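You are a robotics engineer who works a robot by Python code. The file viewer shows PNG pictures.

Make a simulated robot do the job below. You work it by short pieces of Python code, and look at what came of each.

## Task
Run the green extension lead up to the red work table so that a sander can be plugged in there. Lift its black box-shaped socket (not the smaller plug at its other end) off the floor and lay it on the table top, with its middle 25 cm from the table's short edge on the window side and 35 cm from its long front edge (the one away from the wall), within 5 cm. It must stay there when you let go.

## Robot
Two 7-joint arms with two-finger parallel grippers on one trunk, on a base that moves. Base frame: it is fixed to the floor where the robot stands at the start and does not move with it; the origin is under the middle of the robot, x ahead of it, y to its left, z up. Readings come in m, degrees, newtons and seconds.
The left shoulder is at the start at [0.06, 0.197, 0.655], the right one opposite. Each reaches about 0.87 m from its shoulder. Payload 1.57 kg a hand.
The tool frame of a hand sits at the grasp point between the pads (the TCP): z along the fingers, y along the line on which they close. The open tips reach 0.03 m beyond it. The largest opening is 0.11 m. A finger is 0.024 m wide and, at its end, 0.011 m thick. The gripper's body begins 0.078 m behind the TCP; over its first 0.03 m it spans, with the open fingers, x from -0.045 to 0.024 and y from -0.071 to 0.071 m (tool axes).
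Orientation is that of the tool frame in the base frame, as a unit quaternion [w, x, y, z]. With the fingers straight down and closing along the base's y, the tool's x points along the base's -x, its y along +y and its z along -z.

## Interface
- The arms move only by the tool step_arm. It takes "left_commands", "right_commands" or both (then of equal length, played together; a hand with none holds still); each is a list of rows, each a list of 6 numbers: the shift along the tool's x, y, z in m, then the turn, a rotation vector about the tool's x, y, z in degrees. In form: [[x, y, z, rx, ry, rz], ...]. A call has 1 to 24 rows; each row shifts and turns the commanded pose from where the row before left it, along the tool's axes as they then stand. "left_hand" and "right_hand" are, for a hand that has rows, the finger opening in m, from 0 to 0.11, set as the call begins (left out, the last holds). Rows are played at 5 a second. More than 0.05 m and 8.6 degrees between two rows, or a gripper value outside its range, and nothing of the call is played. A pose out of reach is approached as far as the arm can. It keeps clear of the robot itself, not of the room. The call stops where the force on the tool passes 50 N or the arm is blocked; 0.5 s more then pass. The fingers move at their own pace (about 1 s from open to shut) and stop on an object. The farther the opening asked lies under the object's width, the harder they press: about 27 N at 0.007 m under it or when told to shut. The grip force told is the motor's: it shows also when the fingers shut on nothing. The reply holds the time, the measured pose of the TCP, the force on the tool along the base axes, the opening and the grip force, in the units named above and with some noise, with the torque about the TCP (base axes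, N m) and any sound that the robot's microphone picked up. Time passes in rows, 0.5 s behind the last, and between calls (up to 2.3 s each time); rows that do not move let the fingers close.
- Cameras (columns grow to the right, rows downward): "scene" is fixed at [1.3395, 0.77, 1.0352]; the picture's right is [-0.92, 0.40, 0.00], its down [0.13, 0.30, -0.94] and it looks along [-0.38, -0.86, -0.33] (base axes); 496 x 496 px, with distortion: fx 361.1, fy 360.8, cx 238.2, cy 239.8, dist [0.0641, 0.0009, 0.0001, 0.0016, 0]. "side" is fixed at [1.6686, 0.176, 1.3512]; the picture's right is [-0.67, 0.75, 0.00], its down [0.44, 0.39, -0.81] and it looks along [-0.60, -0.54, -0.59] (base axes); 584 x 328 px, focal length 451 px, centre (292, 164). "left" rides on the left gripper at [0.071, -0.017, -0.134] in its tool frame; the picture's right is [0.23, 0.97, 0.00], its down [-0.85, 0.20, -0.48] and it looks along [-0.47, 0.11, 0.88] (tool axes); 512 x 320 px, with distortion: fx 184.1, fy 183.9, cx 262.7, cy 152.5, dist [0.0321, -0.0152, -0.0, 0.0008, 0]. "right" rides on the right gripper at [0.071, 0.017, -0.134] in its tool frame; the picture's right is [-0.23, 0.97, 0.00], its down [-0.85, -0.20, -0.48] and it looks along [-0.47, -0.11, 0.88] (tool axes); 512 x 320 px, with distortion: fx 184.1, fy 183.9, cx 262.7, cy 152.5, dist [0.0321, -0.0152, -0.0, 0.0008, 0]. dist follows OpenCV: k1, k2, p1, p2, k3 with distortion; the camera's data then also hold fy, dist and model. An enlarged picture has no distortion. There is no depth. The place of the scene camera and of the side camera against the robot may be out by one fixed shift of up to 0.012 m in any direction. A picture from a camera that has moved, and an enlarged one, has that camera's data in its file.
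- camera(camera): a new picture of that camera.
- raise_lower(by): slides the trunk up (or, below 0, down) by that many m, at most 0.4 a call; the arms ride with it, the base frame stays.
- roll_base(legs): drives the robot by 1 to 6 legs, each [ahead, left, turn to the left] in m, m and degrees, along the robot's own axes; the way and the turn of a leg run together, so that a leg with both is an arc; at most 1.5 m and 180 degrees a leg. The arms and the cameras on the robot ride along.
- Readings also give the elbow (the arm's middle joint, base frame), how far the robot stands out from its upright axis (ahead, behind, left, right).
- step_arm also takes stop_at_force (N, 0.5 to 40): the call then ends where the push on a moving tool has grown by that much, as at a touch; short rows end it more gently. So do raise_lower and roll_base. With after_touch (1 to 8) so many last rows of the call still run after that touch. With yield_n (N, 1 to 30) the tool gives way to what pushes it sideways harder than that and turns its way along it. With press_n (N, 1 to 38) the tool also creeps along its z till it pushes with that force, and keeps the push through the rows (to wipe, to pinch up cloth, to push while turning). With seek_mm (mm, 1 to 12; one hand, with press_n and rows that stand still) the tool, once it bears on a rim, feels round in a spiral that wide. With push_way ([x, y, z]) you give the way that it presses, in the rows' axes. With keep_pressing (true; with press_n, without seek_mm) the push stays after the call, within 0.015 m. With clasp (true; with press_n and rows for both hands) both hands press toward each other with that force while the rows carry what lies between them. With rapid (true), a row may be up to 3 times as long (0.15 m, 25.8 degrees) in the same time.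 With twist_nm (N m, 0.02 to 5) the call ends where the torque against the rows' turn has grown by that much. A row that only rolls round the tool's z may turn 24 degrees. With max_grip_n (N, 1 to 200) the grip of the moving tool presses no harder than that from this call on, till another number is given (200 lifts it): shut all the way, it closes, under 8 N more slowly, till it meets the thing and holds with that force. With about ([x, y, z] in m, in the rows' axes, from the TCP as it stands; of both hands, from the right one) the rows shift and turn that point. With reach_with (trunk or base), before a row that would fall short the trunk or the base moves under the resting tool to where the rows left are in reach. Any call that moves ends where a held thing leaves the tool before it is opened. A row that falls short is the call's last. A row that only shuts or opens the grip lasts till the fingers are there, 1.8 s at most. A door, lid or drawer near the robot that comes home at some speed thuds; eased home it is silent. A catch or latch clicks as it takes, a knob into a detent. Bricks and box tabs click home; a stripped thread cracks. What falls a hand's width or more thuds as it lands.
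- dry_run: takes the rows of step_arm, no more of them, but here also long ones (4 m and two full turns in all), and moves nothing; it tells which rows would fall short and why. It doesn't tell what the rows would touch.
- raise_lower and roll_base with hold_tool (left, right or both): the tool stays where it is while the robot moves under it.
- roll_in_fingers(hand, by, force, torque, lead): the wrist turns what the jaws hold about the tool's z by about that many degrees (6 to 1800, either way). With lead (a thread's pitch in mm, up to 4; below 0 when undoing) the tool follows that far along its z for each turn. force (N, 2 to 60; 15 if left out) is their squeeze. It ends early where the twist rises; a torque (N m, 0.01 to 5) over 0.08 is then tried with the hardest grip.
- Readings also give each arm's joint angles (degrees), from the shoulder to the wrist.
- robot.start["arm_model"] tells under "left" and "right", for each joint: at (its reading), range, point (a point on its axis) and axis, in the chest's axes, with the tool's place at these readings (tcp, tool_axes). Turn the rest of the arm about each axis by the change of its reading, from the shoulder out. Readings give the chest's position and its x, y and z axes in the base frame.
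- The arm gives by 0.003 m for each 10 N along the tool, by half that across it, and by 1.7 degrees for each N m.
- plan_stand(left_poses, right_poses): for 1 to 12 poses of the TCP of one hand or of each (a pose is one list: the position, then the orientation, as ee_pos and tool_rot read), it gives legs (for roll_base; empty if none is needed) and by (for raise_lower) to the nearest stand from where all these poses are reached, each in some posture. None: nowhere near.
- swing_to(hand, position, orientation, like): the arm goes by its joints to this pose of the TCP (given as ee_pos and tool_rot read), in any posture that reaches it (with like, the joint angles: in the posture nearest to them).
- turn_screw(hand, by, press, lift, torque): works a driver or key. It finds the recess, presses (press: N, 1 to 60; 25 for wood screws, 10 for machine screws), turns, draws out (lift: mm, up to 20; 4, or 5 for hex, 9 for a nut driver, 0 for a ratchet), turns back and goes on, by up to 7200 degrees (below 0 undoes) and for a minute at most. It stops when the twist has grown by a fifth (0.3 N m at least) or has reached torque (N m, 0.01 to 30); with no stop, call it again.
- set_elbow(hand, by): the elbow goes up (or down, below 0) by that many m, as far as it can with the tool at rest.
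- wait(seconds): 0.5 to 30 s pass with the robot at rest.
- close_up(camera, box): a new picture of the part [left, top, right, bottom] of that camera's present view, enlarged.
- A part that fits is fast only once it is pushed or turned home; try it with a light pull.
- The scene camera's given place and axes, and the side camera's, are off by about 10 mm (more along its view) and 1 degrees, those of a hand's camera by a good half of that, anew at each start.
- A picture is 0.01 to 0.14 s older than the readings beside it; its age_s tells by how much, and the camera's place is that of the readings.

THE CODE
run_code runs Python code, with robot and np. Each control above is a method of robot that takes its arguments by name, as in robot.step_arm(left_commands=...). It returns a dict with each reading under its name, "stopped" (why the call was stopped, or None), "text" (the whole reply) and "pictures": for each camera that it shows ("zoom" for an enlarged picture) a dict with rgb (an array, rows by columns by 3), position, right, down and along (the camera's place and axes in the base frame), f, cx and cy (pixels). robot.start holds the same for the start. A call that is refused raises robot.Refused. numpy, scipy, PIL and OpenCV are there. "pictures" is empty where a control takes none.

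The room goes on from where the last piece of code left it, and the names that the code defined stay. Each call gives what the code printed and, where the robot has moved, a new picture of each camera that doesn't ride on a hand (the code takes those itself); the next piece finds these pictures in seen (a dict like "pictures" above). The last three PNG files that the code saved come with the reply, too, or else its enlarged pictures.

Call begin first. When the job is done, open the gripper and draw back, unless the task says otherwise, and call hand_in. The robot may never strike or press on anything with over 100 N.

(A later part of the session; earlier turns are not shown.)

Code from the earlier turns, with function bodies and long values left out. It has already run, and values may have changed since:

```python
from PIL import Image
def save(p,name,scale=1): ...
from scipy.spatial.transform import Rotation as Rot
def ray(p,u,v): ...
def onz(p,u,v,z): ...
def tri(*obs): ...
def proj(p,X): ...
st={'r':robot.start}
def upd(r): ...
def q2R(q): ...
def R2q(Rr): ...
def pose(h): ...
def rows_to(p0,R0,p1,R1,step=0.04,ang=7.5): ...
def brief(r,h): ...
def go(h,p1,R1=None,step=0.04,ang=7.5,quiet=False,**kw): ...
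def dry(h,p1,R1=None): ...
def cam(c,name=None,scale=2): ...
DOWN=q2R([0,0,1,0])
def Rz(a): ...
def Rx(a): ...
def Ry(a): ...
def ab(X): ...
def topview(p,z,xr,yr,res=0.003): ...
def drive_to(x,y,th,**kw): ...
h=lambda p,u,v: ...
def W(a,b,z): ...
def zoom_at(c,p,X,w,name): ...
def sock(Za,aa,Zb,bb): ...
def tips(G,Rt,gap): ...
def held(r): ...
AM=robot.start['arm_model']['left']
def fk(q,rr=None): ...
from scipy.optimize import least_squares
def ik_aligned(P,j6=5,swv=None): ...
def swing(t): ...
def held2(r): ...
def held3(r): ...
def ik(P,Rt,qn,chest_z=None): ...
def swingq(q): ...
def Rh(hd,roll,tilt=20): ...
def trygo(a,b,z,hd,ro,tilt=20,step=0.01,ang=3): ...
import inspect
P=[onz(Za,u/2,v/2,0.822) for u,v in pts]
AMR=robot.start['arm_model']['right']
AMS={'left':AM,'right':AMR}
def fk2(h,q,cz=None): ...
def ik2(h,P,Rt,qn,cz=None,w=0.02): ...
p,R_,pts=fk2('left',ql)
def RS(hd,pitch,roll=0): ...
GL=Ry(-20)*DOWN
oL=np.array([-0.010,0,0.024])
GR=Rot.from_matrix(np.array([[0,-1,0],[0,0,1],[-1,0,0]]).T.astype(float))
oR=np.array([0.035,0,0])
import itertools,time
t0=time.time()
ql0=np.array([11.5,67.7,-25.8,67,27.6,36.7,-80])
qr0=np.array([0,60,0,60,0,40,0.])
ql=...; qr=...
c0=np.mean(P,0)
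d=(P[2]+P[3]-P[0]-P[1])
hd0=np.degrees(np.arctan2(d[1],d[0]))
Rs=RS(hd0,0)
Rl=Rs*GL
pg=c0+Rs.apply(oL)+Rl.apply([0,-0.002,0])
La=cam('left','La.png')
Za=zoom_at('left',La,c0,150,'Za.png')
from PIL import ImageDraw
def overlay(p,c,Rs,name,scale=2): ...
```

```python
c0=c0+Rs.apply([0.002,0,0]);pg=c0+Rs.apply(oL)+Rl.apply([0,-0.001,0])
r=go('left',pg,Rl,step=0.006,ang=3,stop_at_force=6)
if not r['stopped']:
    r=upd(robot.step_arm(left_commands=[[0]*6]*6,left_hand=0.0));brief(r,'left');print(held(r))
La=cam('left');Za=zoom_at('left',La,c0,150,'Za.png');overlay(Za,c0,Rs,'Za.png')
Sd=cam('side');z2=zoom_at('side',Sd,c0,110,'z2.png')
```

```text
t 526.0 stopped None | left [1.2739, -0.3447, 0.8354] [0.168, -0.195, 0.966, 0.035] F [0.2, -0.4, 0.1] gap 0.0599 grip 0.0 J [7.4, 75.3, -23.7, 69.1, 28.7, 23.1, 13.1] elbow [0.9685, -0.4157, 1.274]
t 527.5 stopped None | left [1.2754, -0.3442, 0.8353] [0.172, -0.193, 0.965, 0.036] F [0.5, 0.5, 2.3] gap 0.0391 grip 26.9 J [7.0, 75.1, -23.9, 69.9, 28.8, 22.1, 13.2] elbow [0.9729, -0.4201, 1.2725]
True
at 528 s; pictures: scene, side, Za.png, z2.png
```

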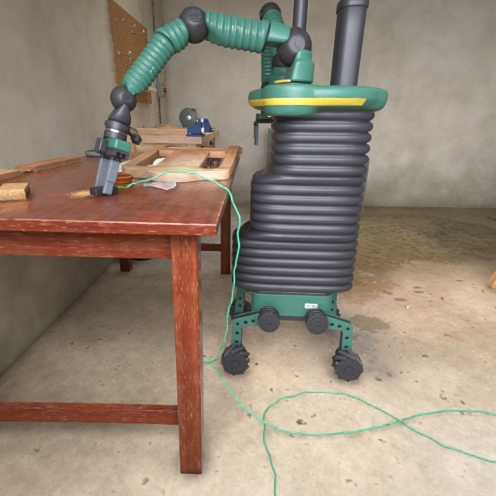

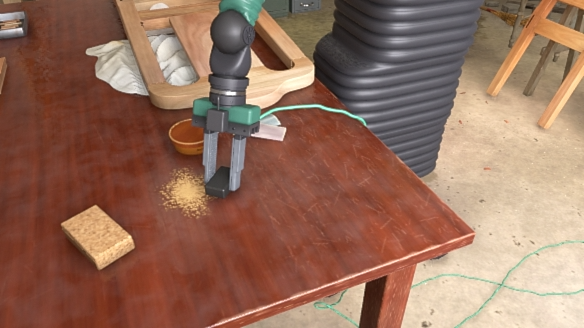

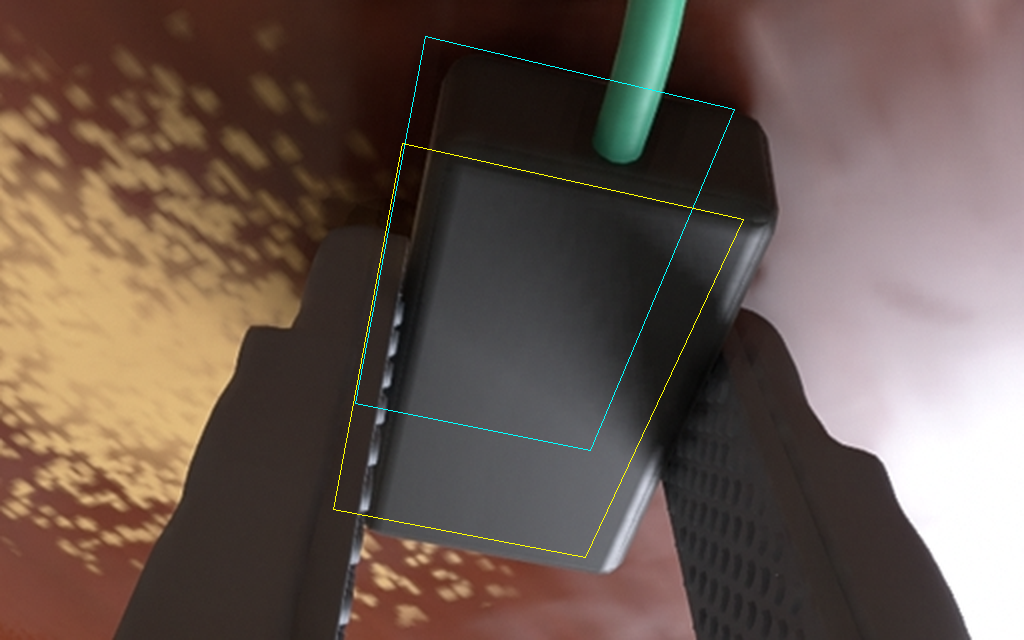

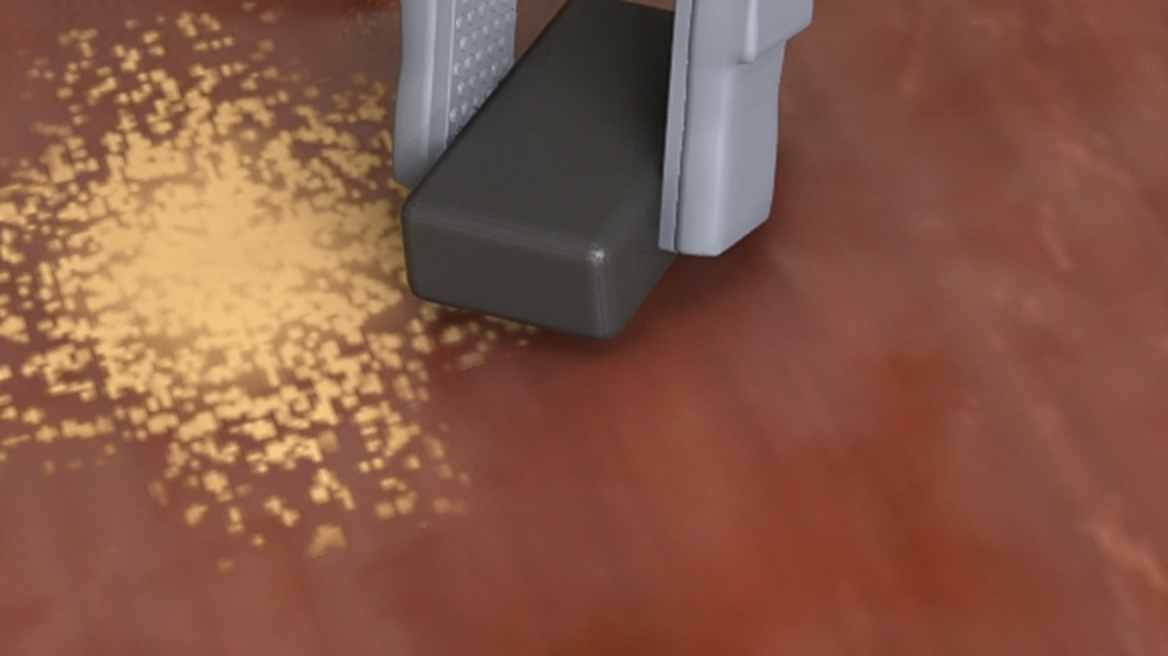

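```python
oL=np.array([-0.010,0,0.0243])
def gos(a,b,z,hd,pitch,roll=0,step=0.012,ang=4,quiet=False,**kw):
    Rs=RS(hd,pitch,roll);p1=W(a,b,z)+Rs.apply(oL);R1=Rs*GL
    p0,R0=pose('left');rows=rows_to(p0,R0,p1,R1,0.05,8)
    t=robot.dry_run(left_commands=rows)['text']
    if 'every row' not in t: print(t);return False
    r=go('left',p1,R1,step=step,ang=ang,quiet=quiet,**kw);return held(r)
ok=gos(0.277,0.348,0.84,23,3,step=0.006)
ok=ok and gos(0.29,0.32,0.92,12,15)
ok=ok and gos(0.31,0.27,0.99,-15,20)
if ok:
    r=upd(robot.raise_lower(by=0.10,hold_tool='left'));brief(r,'left');print(r['chest position'])
La=cam('left','La.png')
```

```text
t 528.9 stopped None | left [1.2649, -0.3453, 0.8644] [0.193, -0.198, 0.96, 0.042] F [0.2, -0.2, -1.7] gap 0.0391 grip 26.7 J [4.8, 69.2, -24.4, 78.1, 28.7, 18.0, 12.9] elbow [0.9564, -0.4282, 1.3042]
t 530.6 stopped None | left [1.2298, -0.3418, 0.9408] [0.299, -0.099, 0.949, 0.029] F [-0.1, -0.2, -0.4] gap 0.0392 grip 26.9 J [11.6, 49.3, -11.6, 106.0, 20.4, -8.3, 0.2] elbow [0.9239, -0.3904, 1.4031]
t 532.9 stopped None | left [1.176, -0.3328, 1.0085] [0.341, 0.124, 0.931, -0.046] F [-0.7, -1.0, -0.9] gap 0.0392 grip 26.4 J [52.9, 35.5, 22.9, 123.8, -17.7, -14.4, -8.9] elbow [0.8651, -0.2529, 1.459]
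t 535.1 stopped None | left [1.1755, -0.3326, 1.0088] [0.341, 0.123, 0.931, -0.046] F [-1.1, -0.2, -0.8] gap 0.0392 grip 27.1 J [46.9, 52.1, 15.5, 119.1, -15.4, -26.8, -14.2] elbow [0.9259, -0.2457, 1.4861]
[0.5336, -0.4849, 1.3232]
at 535 s; pictures: scene, side, La.png
```

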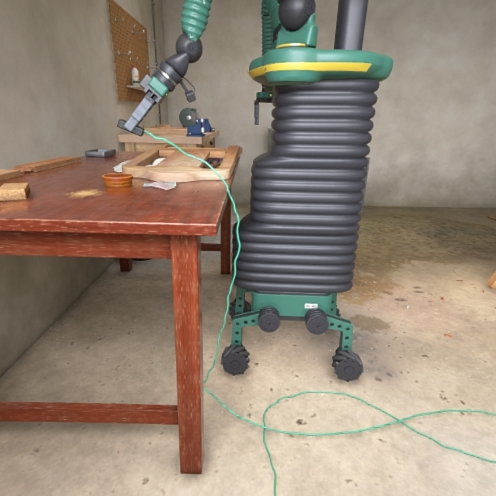

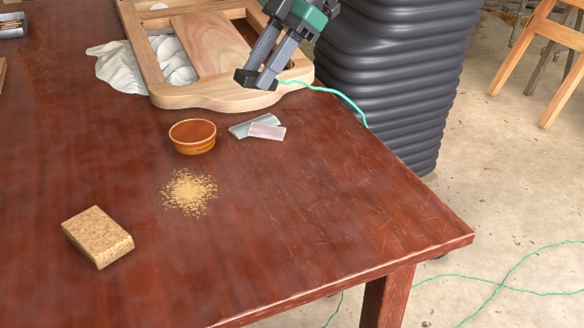

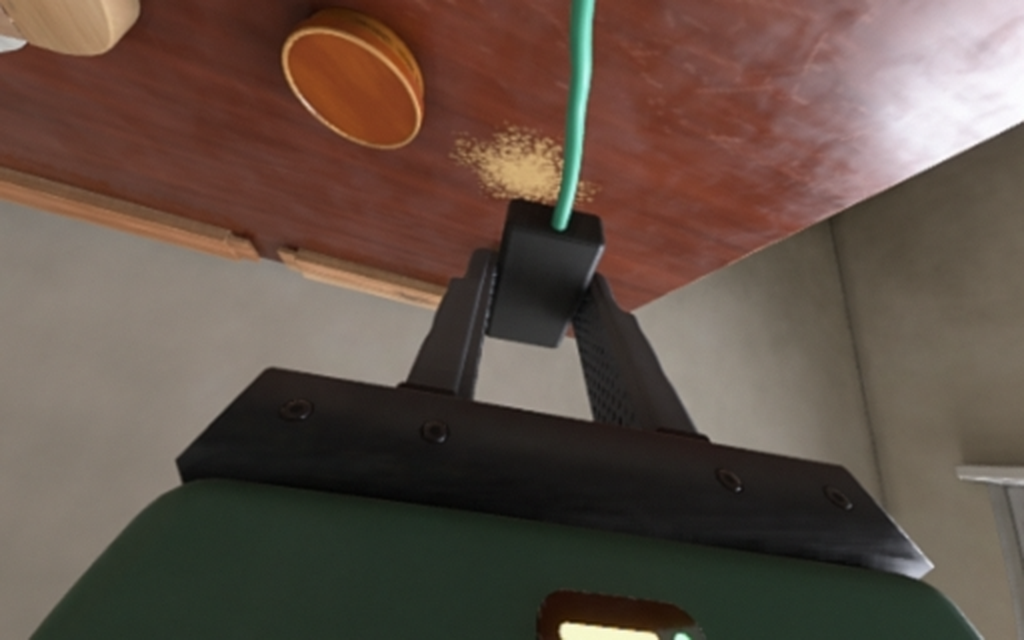

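```python
ok=gos(0.33,0.22,1.05,-45,22)
ok=ok and gos(0.36,0.16,1.10,-80,30)
ok=ok and gos(0.38,0.13,1.12,-110,40)
print(ok)
La=cam('left','La.png')
```

```text
t 537.6 stopped None | left [1.1264, -0.321, 1.0697] [0.331, 0.356, 0.863, -0.135] F [-0.3, 0.5, -1.8] gap 0.0392 grip 27.5 J [96.0, 65.5, 59.1, 120.9, -68.6, 10.5, -15.5] elbow [0.7999, -0.0683, 1.4375]
t 540.2 stopped None | left [1.0683, -0.3151, 1.1161] [0.323, 0.582, 0.694, -0.276] F [-0.4, -0.2, -1.7] gap 0.0392 grip 27.0 J [109.1, 91.9, 82.7, 108.9, -47.2, 59.0, -70.1] elbow [0.7465, -0.0304, 1.3098]
t 542.4 stopped None | left [1.0428, -0.3197, 1.1304] [0.288, 0.709, 0.496, -0.411] F [-0.5, -0.3, -0.7] gap 0.0391 grip 27.0 J [96.1, 98.8, 86.5, 88.5, -38.6, 89.1, -93.9] elbow [0.8116, -0.0561, 1.2754]
True
at 543 s; pictures: scene, side, La.png
```

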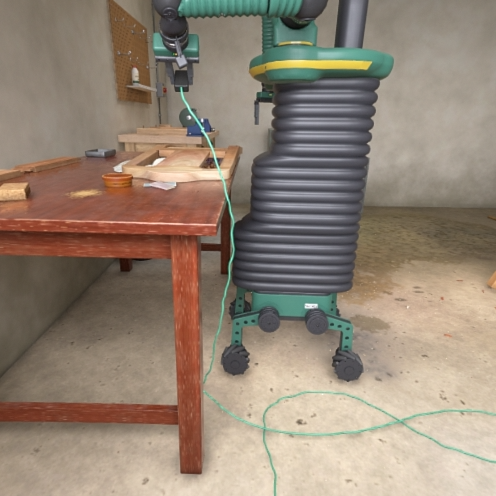

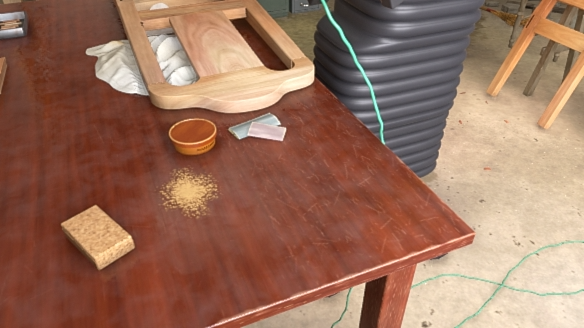

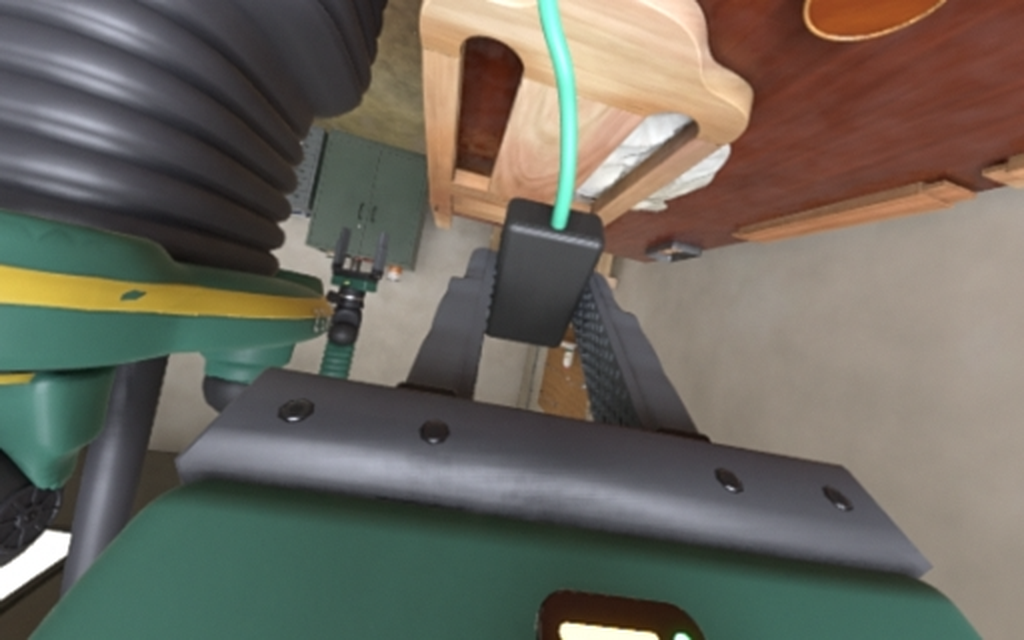

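```python
def sockL():
    p,R_=pose('left');Rs=R_*GL.inv();return p-Rs.apply(oL),Rs
cH,RsH=sockL();print(ab(cH),cH[2],RsH.as_euler('ZYX',degrees=True))
for ro,q7 in ((0,20),(180,-160)):
  for back in (0.10,0.0):
    for qn in ([-20,55,35,85,15,30,q7],):
        q,e=ik2('right',cH+RsH.apply(oR+[back,0,0]),RsH*Rx(ro)*GR,np.array(qn,float))
        pr=fk2('right',q)[2];print(ro,back,np.round(q).astype(int),round(e,1),np.round(ab(pr[3]),2),round(pr[3][2],2))
print(pose('right')[0],ab(pose('right')[0]))
Rc=cam('right','Rc.png')
```

```text
[0.3807 0.1291] 1.1183056486383207 [-110.0587  -40.2278    0.0504]
0 0.1 [  4  49  55 103  18  20   8] 0.0 [0.91 0.04] 1.52
0 0.0 [-11  60  48  91  15  14  11] 0.0 [0.84 0.06] 1.46
180 0.1 [   5   50   56  103   15   20 -169] 0.0 [0.91 0.04] 1.52
180 0.0 [ -11   60   48   91   15   14 -169] 0.0 [0.84 0.06] 1.46
[ 0.412  -1.0018  1.0156] [ 1.2417 -0.1579]
at 543 s; pictures: Rc.png
```

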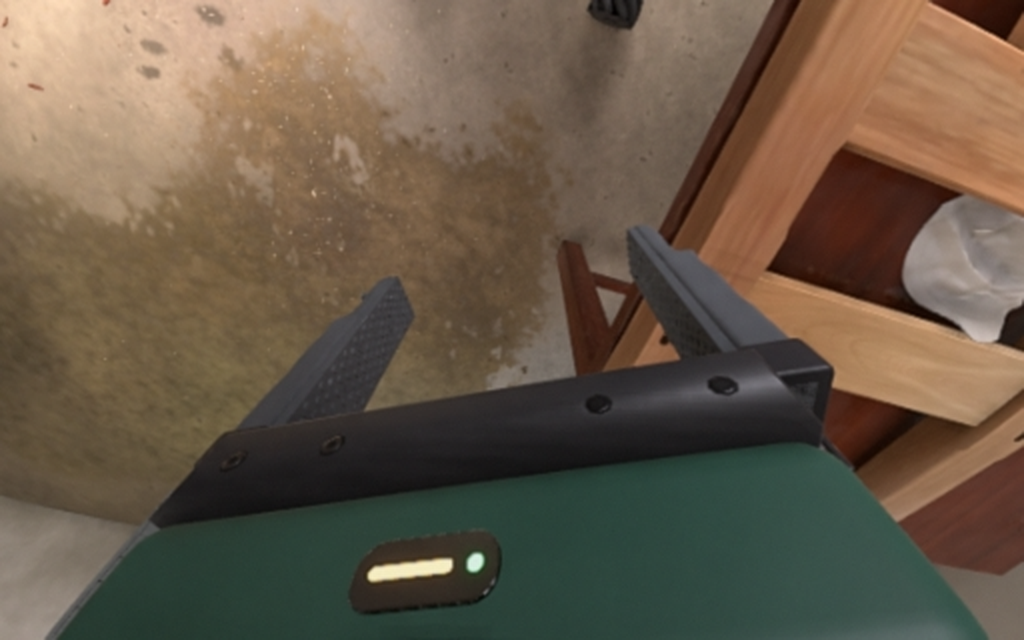

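```python
def tryR(p1,R1,step=0.03,ang=7,**kw):
    p0,R0=pose('right');rows=rows_to(p0,R0,p1,R1,0.06,12)
    t=robot.dry_run(right_commands=rows)['text']
    if 'every row' not in t: print(t);return False
    r=go('right',p1,R1,step=step,ang=ang,**kw);return not r['stopped']
ok=tryR(W(1.22,-0.05,1.14),Rz(-70)*DOWN,right_hand=0.055)
ok=ok and tryR(W(1.05,0.16,1.17),Rz(-25)*DOWN)
ok=ok and tryR(W(0.80,0.20,1.20),Rz(10)*DOWN)
print(ok, held(st['r']))
```

```text
t 544.9 stopped None | right [0.519, -1.0285, 1.1403] [-0.001, 0.574, 0.819, 0.003] F [0.5, -0.4, 0.4] gap 0.0551 grip 0.1 J [45.9, 19.3, -17.2, 125.2, 9.6, 37.0, -25.8] elbow [0.5338, -0.8159, 1.6077]
t 547.4 stopped None | right [0.7816, -0.9613, 1.1689] [0.0, 0.216, 0.976, -0.002] F [0.6, -0.2, -0.3] gap 0.0551 grip 0.0 J [18.2, 21.2, -0.3, 113.4, 0.1, 45.2, -19.7] elbow [0.6048, -0.7866, 1.6036]
t 550.6 stopped None | right [0.9219, -0.7516, 1.2005] [0.001, -0.089, 0.996, 0.0] F [-0.1, -0.1, -0.3] gap 0.0551 grip 0.0 J [-5.9, 23.4, 13.7, 103.6, -6.5, 53.6, -13.7] elbow [0.6472, -0.7329, 1.6015]
True True
at 551 s; pictures: scene, side
```

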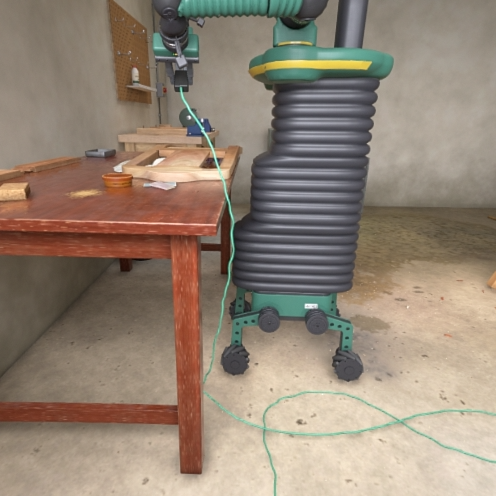

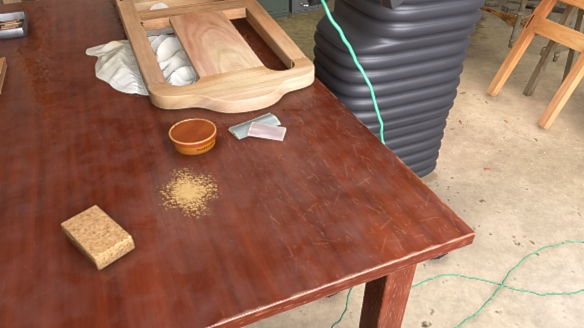

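```python
cH,RsH=sockL()
ok=tryR(cH+RsH.apply(oR+[0.15,0,0]),RsH*GR)
if ok:
    ok=tryR(cH+RsH.apply(oR+[0.15,0,0]),RsH*Rx(-90)*GR)
    ok=ok and tryR(cH+RsH.apply(oR+[0.15,0,0]),RsH*Rx(-180)*GR)
print(ok)
La=cam('left','La.png');Rc=cam('right','Rc.png');overlay(Rc,cH,RsH,'Rc.png')
```

```text
t 553.3 stopped None | right [0.9899, -0.4758, 1.2375] [0.072, 0.157, 0.893, 0.416] F [-0.4, 0.0, 0.3] gap 0.0551 grip 0.1 J [0.1, 33.7, 39.2, 106.3, 48.6, 33.0, -14.7] elbow [0.6862, -0.7513, 1.5702]
t 556.2 stopped None | right [0.9871, -0.4744, 1.2356] [-0.242, 0.743, 0.519, 0.347] F [-0.5, -0.6, 1.0] gap 0.0551 grip 0.1 J [-11.5, 29.6, 24.0, 107.4, 61.2, 38.3, 66.6] elbow [0.6773, -0.7173, 1.5826]
t 559.1 stopped None | right [0.9866, -0.4747, 1.2371] [-0.421, 0.891, -0.155, 0.071] F [0.1, -0.4, -0.7] gap 0.0551 grip 0.1 J [-20.2, 28.5, 12.5, 106.7, 66.9, 43.5, 153.3] elbow [0.6796, -0.6969, 1.5845]
True
at 559 s; pictures: scene, side, La.png, Rc.png
```

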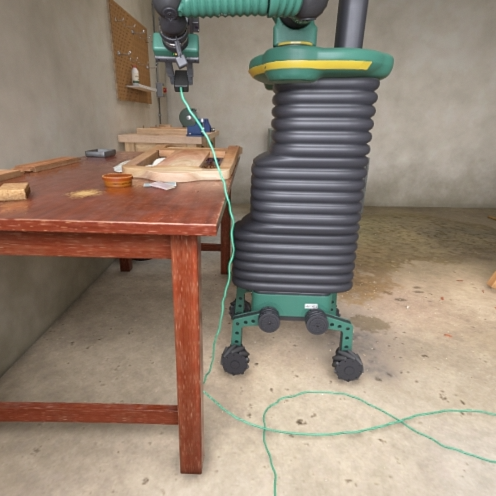

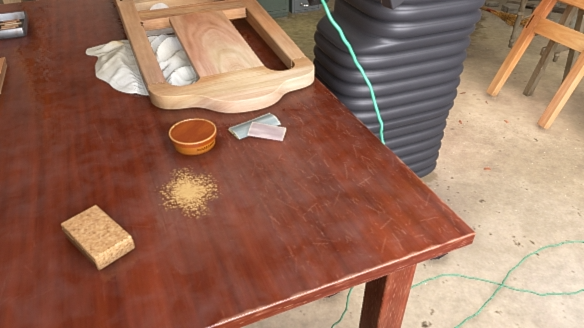

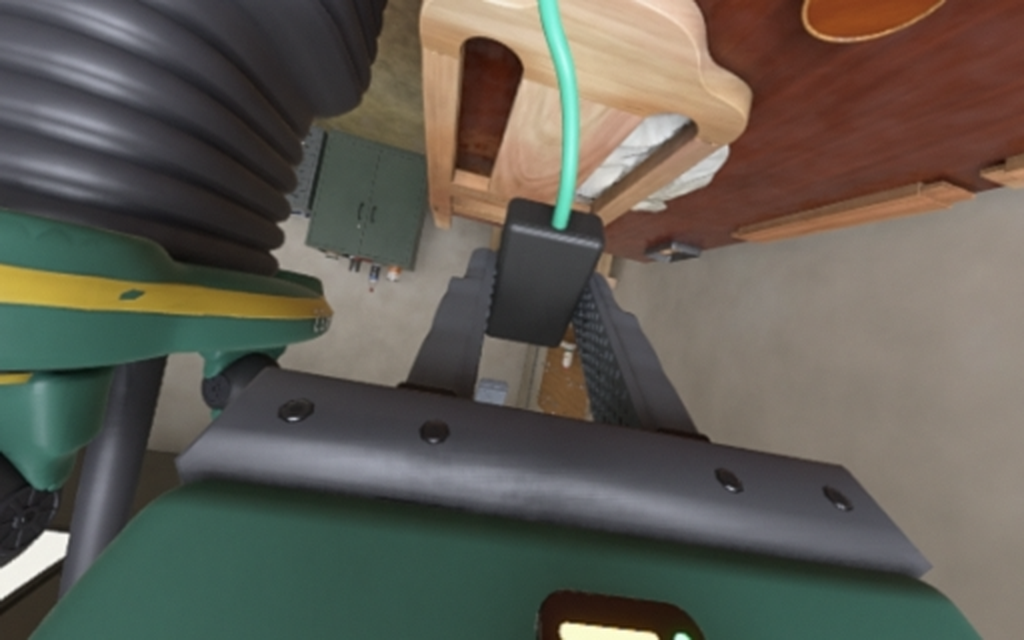

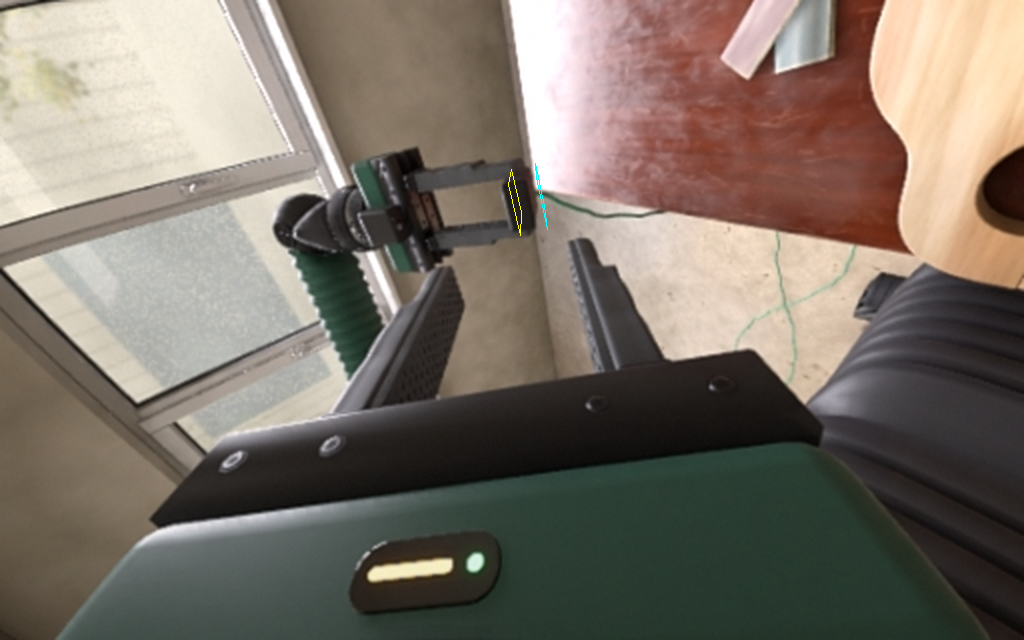

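```python
RR=RsH*Rx(-180)*GR
ok=tryR(cH+RsH.apply(oR+[0.045,0,0]),RR,step=0.015)
Rc=cam('right','Rc.png');Zr=zoom_at('right',Rc,cH+RsH.apply([0.035,0,0]),170,'Zr.png');overlay(Zr,cH,RsH,'Zr.png')
La=cam('left');Za=zoom_at('left',La,cH+RsH.apply([0.035,0,0]),170,'Za.png');overlay(Za,cH,RsH,'Za.png')
```

```text
t 561.3 stopped None | right [1.0155, -0.4008, 1.1688] [-0.416, 0.893, -0.155, 0.076] F [-0.2, 0.4, -0.3] gap 0.0551 grip 0.1 J [-27.7, 42.5, 16.1, 97.7, 71.7, 32.2, 150.3] elbow [0.7326, -0.6675, 1.5321]
at 561 s; pictures: scene, side, Rc.png, Zr.png, Za.png
```

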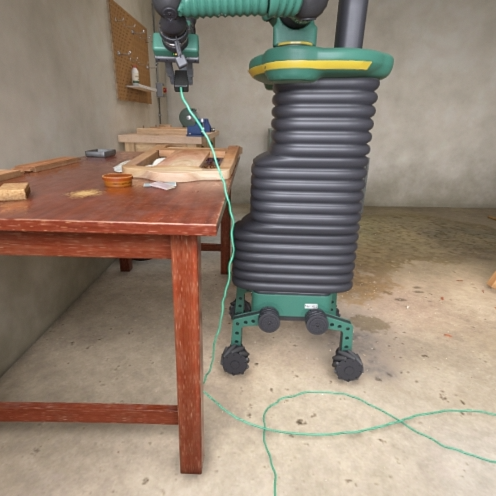

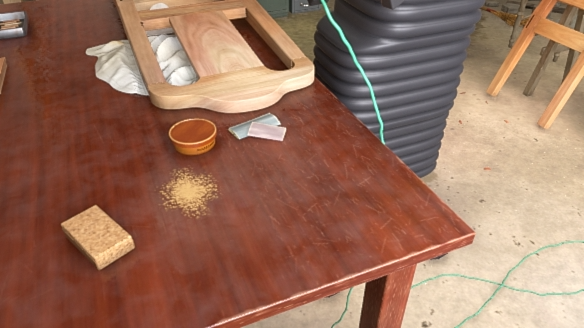

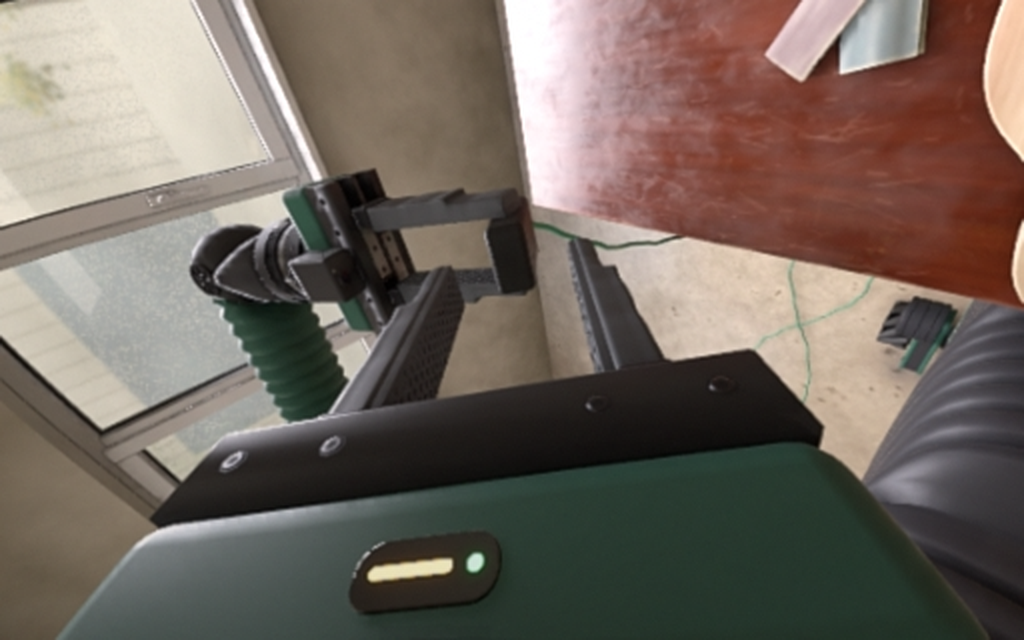

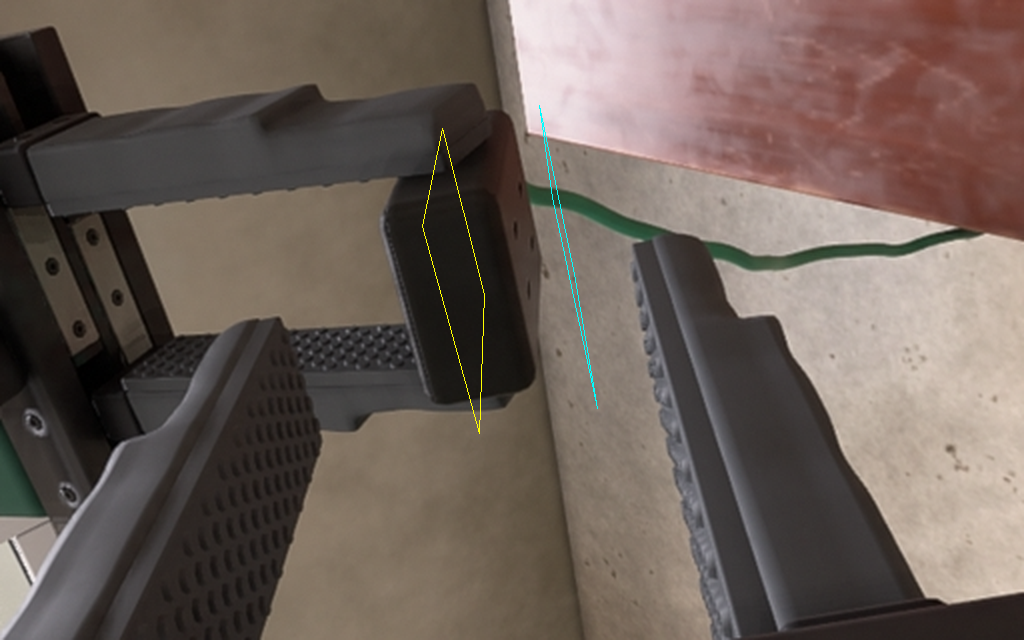

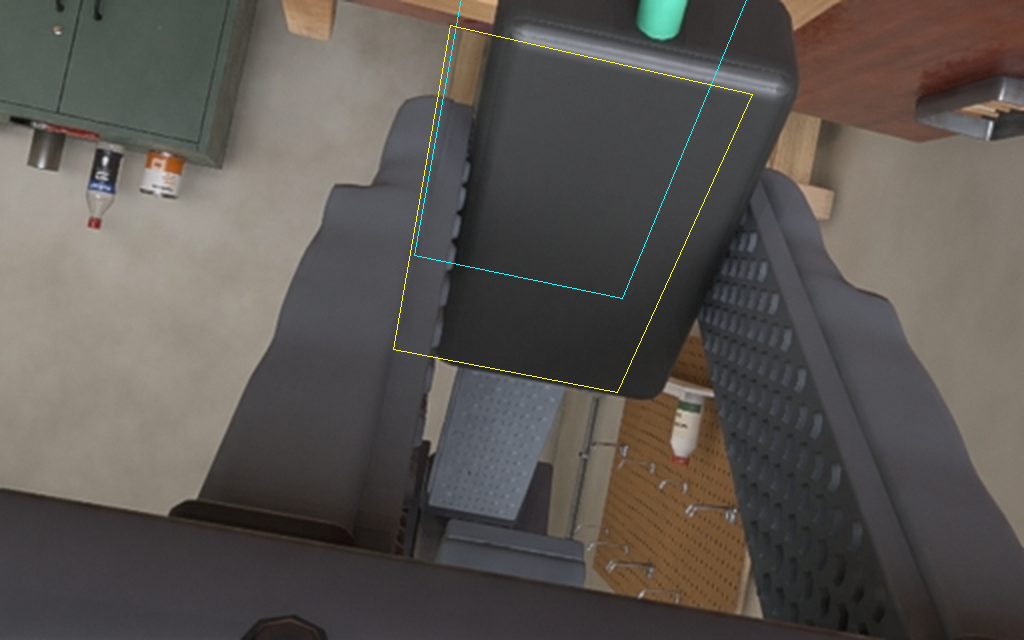

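```python
def ovf(p,hand,name,gap=None,c=None,Rs=None,scale=2):
    im=Image.fromarray(np.array(p['rgb']).astype(np.uint8));im=im.resize((im.width*scale,im.height*scale),Image.LANCZOS);D=ImageDraw.Draw(im)
    for hh in hand:
        P0,R0=pose(hh);g=st['r'][hh+'_finger_gap']/2
        for s in (-1,1):
            q=[tuple(scale*proj(p,P0+R0.apply([x,s*g,z]))) for x,z in [(-.012,-.04),(-.012,.03),(.012,.03),(.012,-.04)]]
            D.line(q,fill=(255,80,80) if hh=='right' else (80,255,80),width=1)
    if c is not None:
      for z in (-0.011,0.011):
        q=[tuple(scale*proj(p,c+Rs.apply([x,y,z]))) for x,y in [(-.035,-.02),(.035,-.02),(.035,.02),(-.035,.02),(-.035,-.02)]]
        D.line(q,fill=(255,255,0) if z>0 else (0,255,255),width=1)
    im.save(name)
ovf(Zr,['right','left'],'Zr.png',c=cH,Rs=RsH);ovf(Za,['left','right'],'Za.png',c=cH,Rs=RsH)
```

```text
at 561 s; pictures: Zr.png, Za.png
```

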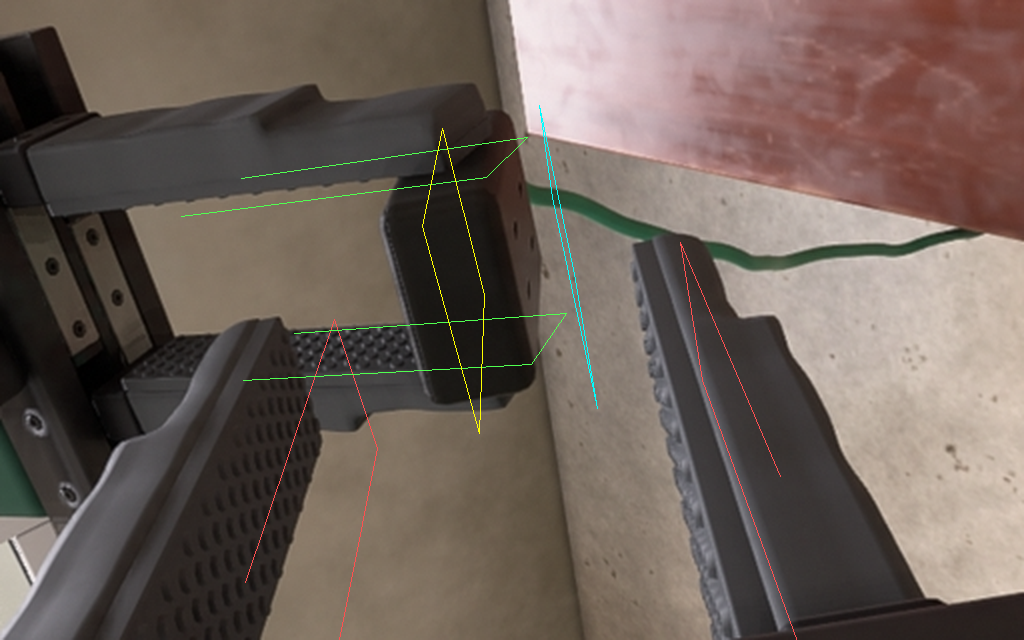

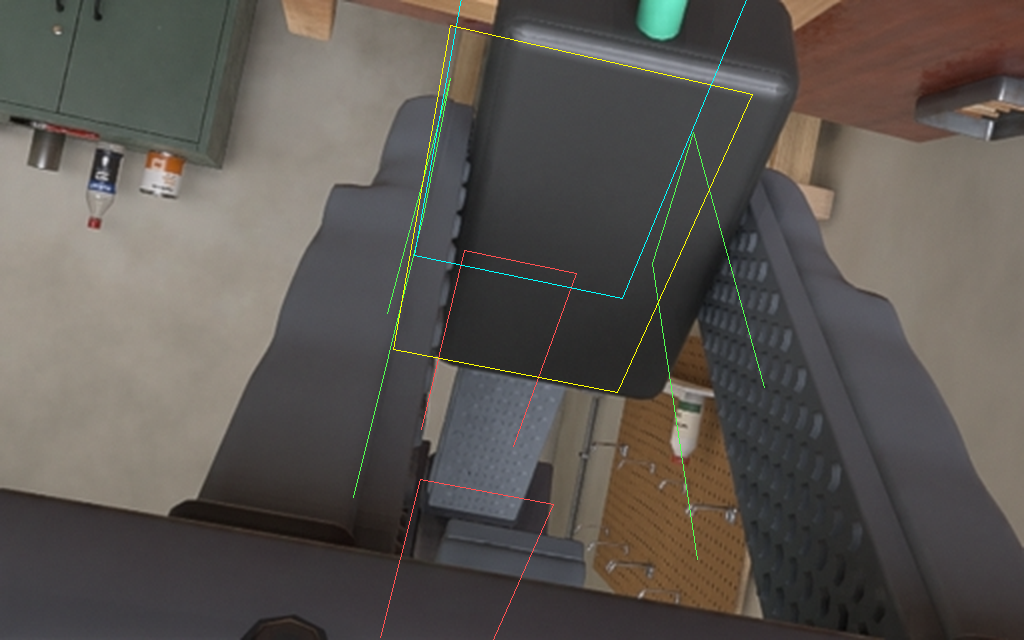

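```python
cH,RsH=sockL();RR=RsH*Rx(-180)*GR
oR=np.array([0.030,0,0])
r=upd(robot.step_arm(right_commands=[[0]*6]*2,right_hand=0.04))
ok=tryR(cH+RsH.apply(oR),RR,step=0.008,stop_at_force=5)
print(ok)
Rc=cam('right');Zr=zoom_at('right',Rc,cH+RsH.apply([0.035,0,0]),170,'Zr.png')
La=cam('left');Za=zoom_at('left',La,cH+RsH.apply([0.02,0,0]),170,'Za.png')
p,R_=pose('right');print(RsH.inv().apply(p-cH),(RR.inv()*R_).as_rotvec(degrees=True))
```

```text
t 564.7 stopped None | right [1.0288, -0.3622, 1.1376] [-0.418, 0.892, -0.156, 0.074] F [0.2, 0.4, 0.8] gap 0.0402 grip 0.2 J [-26.7, 50.9, 24.1, 91.2, 66.1, 25.0, 153.4] elbow [0.7614, -0.6677, 1.4959]
True
[0.0294 0.0004 0.0007] [0.0938 0.0912 0.0014]
at 565 s; pictures: scene, side, Zr.png, Za.png
```

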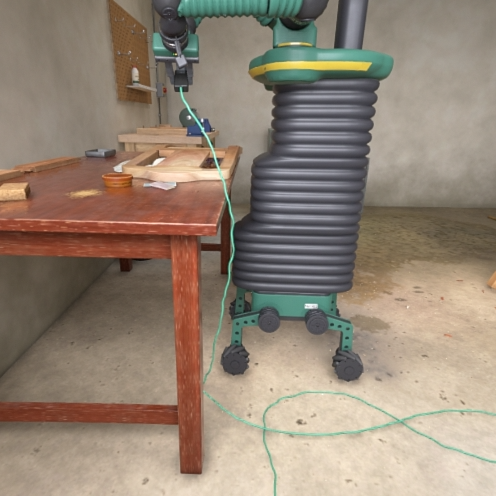

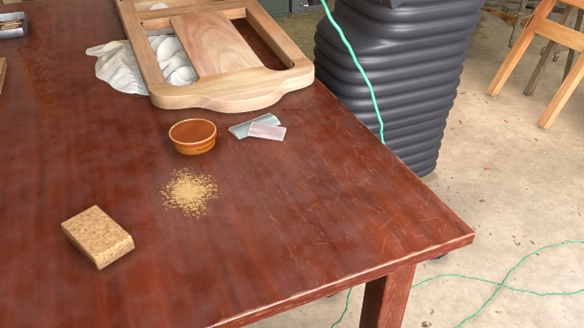

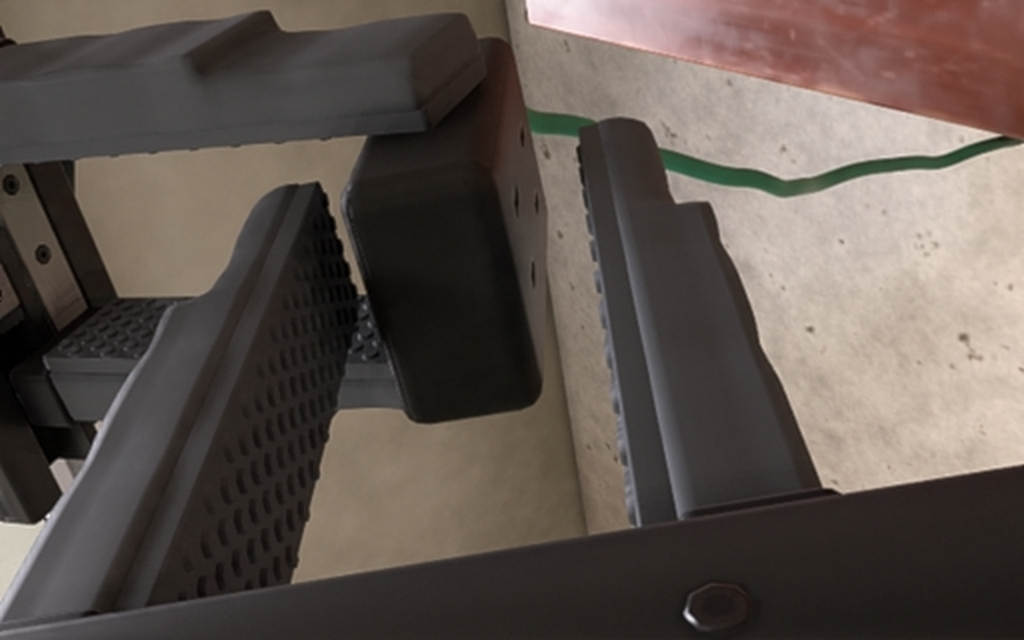

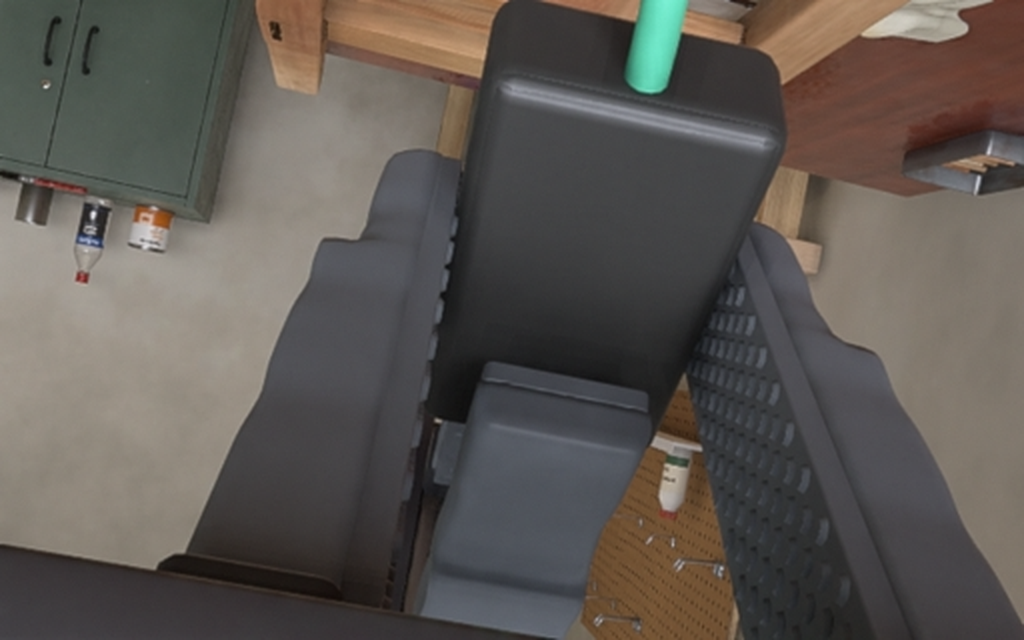

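```python
r=upd(robot.step_arm(right_commands=[[0]*6]*6,right_hand=0.0));brief(r,'right');brief(r,'left')
Rc=cam('right');Zr=zoom_at('right',Rc,cH+RsH.apply([0.035,0,0]),170,'Zr.png')
La=cam('left');Za=zoom_at('left',La,cH+RsH.apply([0.02,0,0]),170,'Za.png')
p,R_=pose('right');print(RsH.inv().apply(p-cH),(RR.inv()*R_).as_rotvec(degrees=True))
```

```text
t 566.2 stopped None | right [1.0284, -0.3618, 1.1378] [-0.414, 0.894, -0.156, 0.073] F [0.1, 1.7, 0.6] gap 0.0213 grip 27.2 J [-27.3, 50.6, 23.4, 91.1, 65.6, 25.1, 154.5] elbow [0.7597, -0.6697, 1.4959]
t 566.2 stopped None | left [1.0437, -0.3198, 1.13] [0.285, 0.71, 0.499, -0.407] F [0.1, -2.0, -3.7] gap 0.0389 grip 26.9 J [96.5, 98.1, 86.7, 89.8, -38.8, 88.3, -93.0] elbow [0.8077, -0.0543, 1.2789]
[ 0.0293 -0.0001  0.001 ] [-0.4286  0.0436 -0.02  ]
at 566 s; pictures: scene, side, Zr.png, Za.png
```

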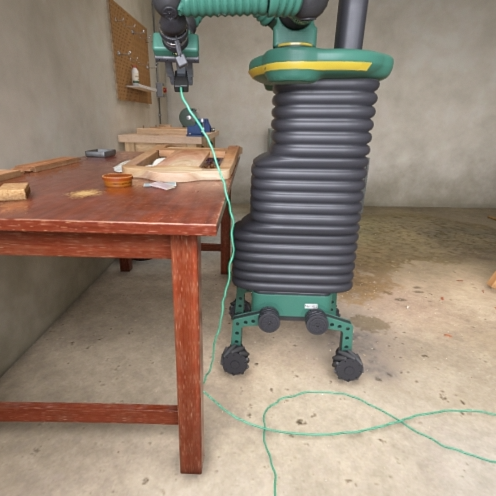

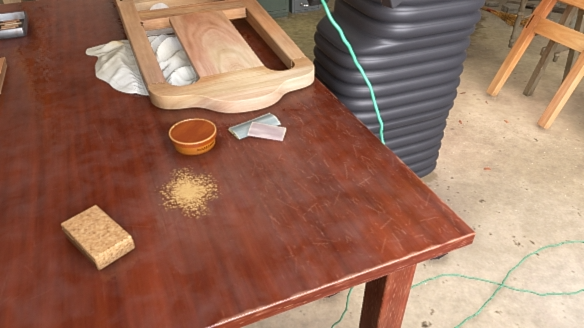

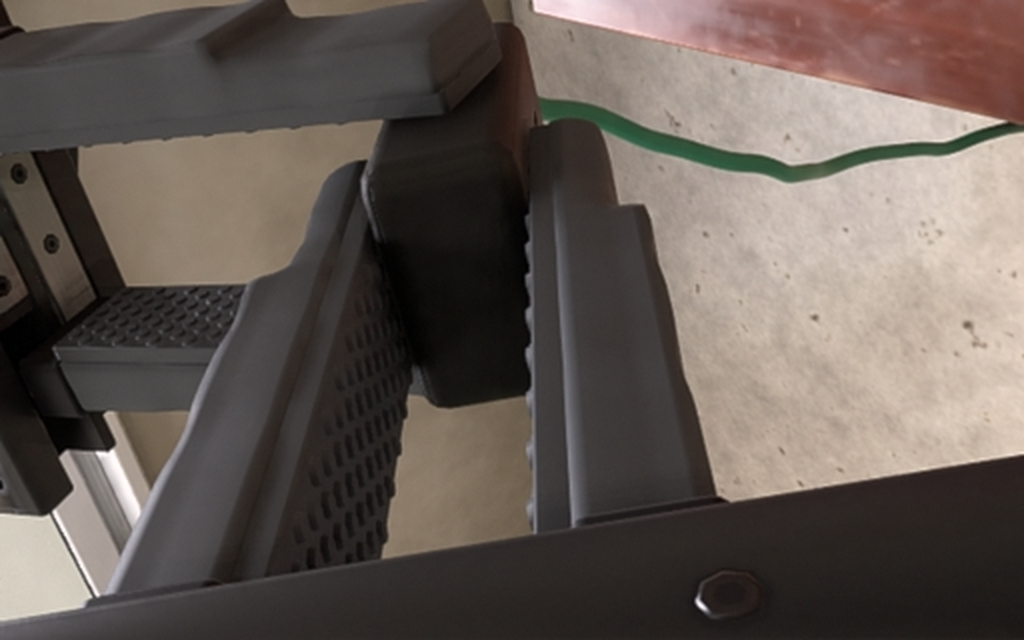

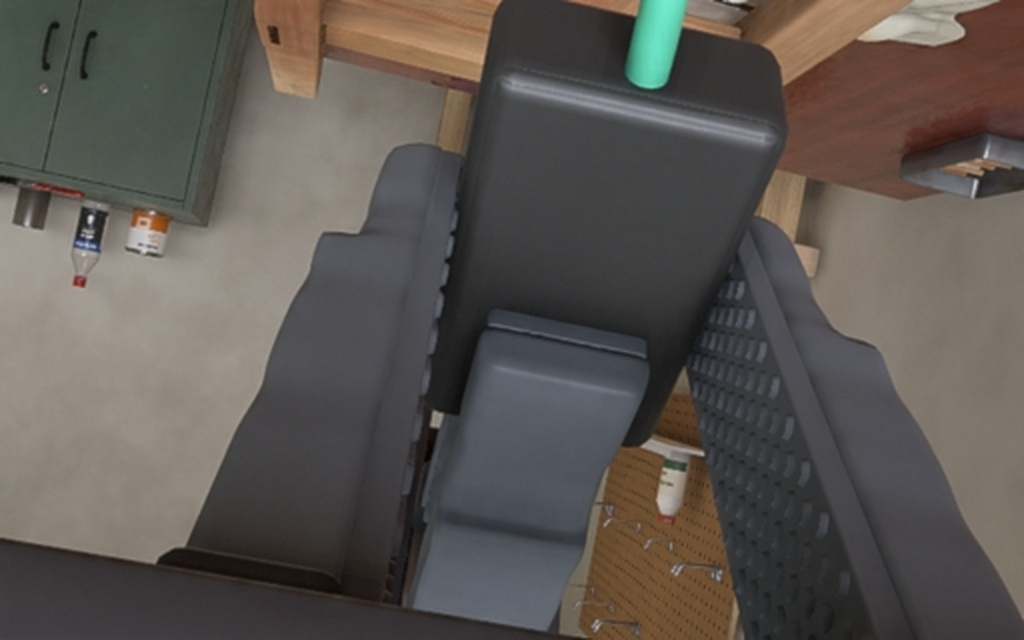

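```python
def heldR(r): return 0.0195<r['right_finger_gap']<0.0225 and r['right_grip_force']>20 and not r['stopped']
pL0,RL0=pose('left')
r=upd(robot.step_arm(left_commands=[[0]*6]*3,left_hand=0.046));brief(r,'right');brief(r,'left')
if heldR(r):
    r=upd(robot.step_arm(left_commands=[[0]*6]*2,left_hand=0.065))
    r=go('left',pL0+RL0.apply([0,0,-0.05]),RL0,step=0.01);brief(r,'right')
Rc=cam('right','Rc.png');La=cam('left','La.png')
```

```text
t 567.8 stopped None | right [1.0284, -0.362, 1.1374] [-0.416, 0.893, -0.156, 0.072] F [-0.4, -0.7, -0.3] gap 0.0213 grip 26.5 J [-27.0, 50.8, 23.7, 91.1, 65.8, 25.2, 154.0] elbow [0.7616, -0.6709, 1.4965]
t 567.8 stopped None | left [1.0439, -0.3198, 1.1305] [0.287, 0.708, 0.497, -0.411] F [-0.6, -0.9, 0.4] gap 0.046 grip 0.0 J [96.4, 98.3, 86.7, 89.4, -38.4, 88.6, -93.1] elbow [0.8084, -0.0566, 1.2802]
t 569.9 stopped None | left [1.0588, -0.2777, 1.156] [0.286, 0.711, 0.498, -0.405] F [-0.3, -0.1, 0.3] gap 0.0648 grip 0.1 J [95.2, 95.5, 89.3, 81.0, -36.4, 95.9, -95.6] elbow [0.814, -0.0573, 1.294]
t 569.9 stopped None | right [1.0284, -0.3618, 1.1373] [-0.416, 0.893, -0.156, 0.072] F [-0.1, 0.3, 0.1] gap 0.0209 grip 27.1 J [-27.0, 50.6, 23.6, 91.1, 65.7, 25.3, 154.2] elbow [0.7603, -0.6687, 1.4967]
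at 570 s; pictures: scene, side, Rc.png, La.png
```

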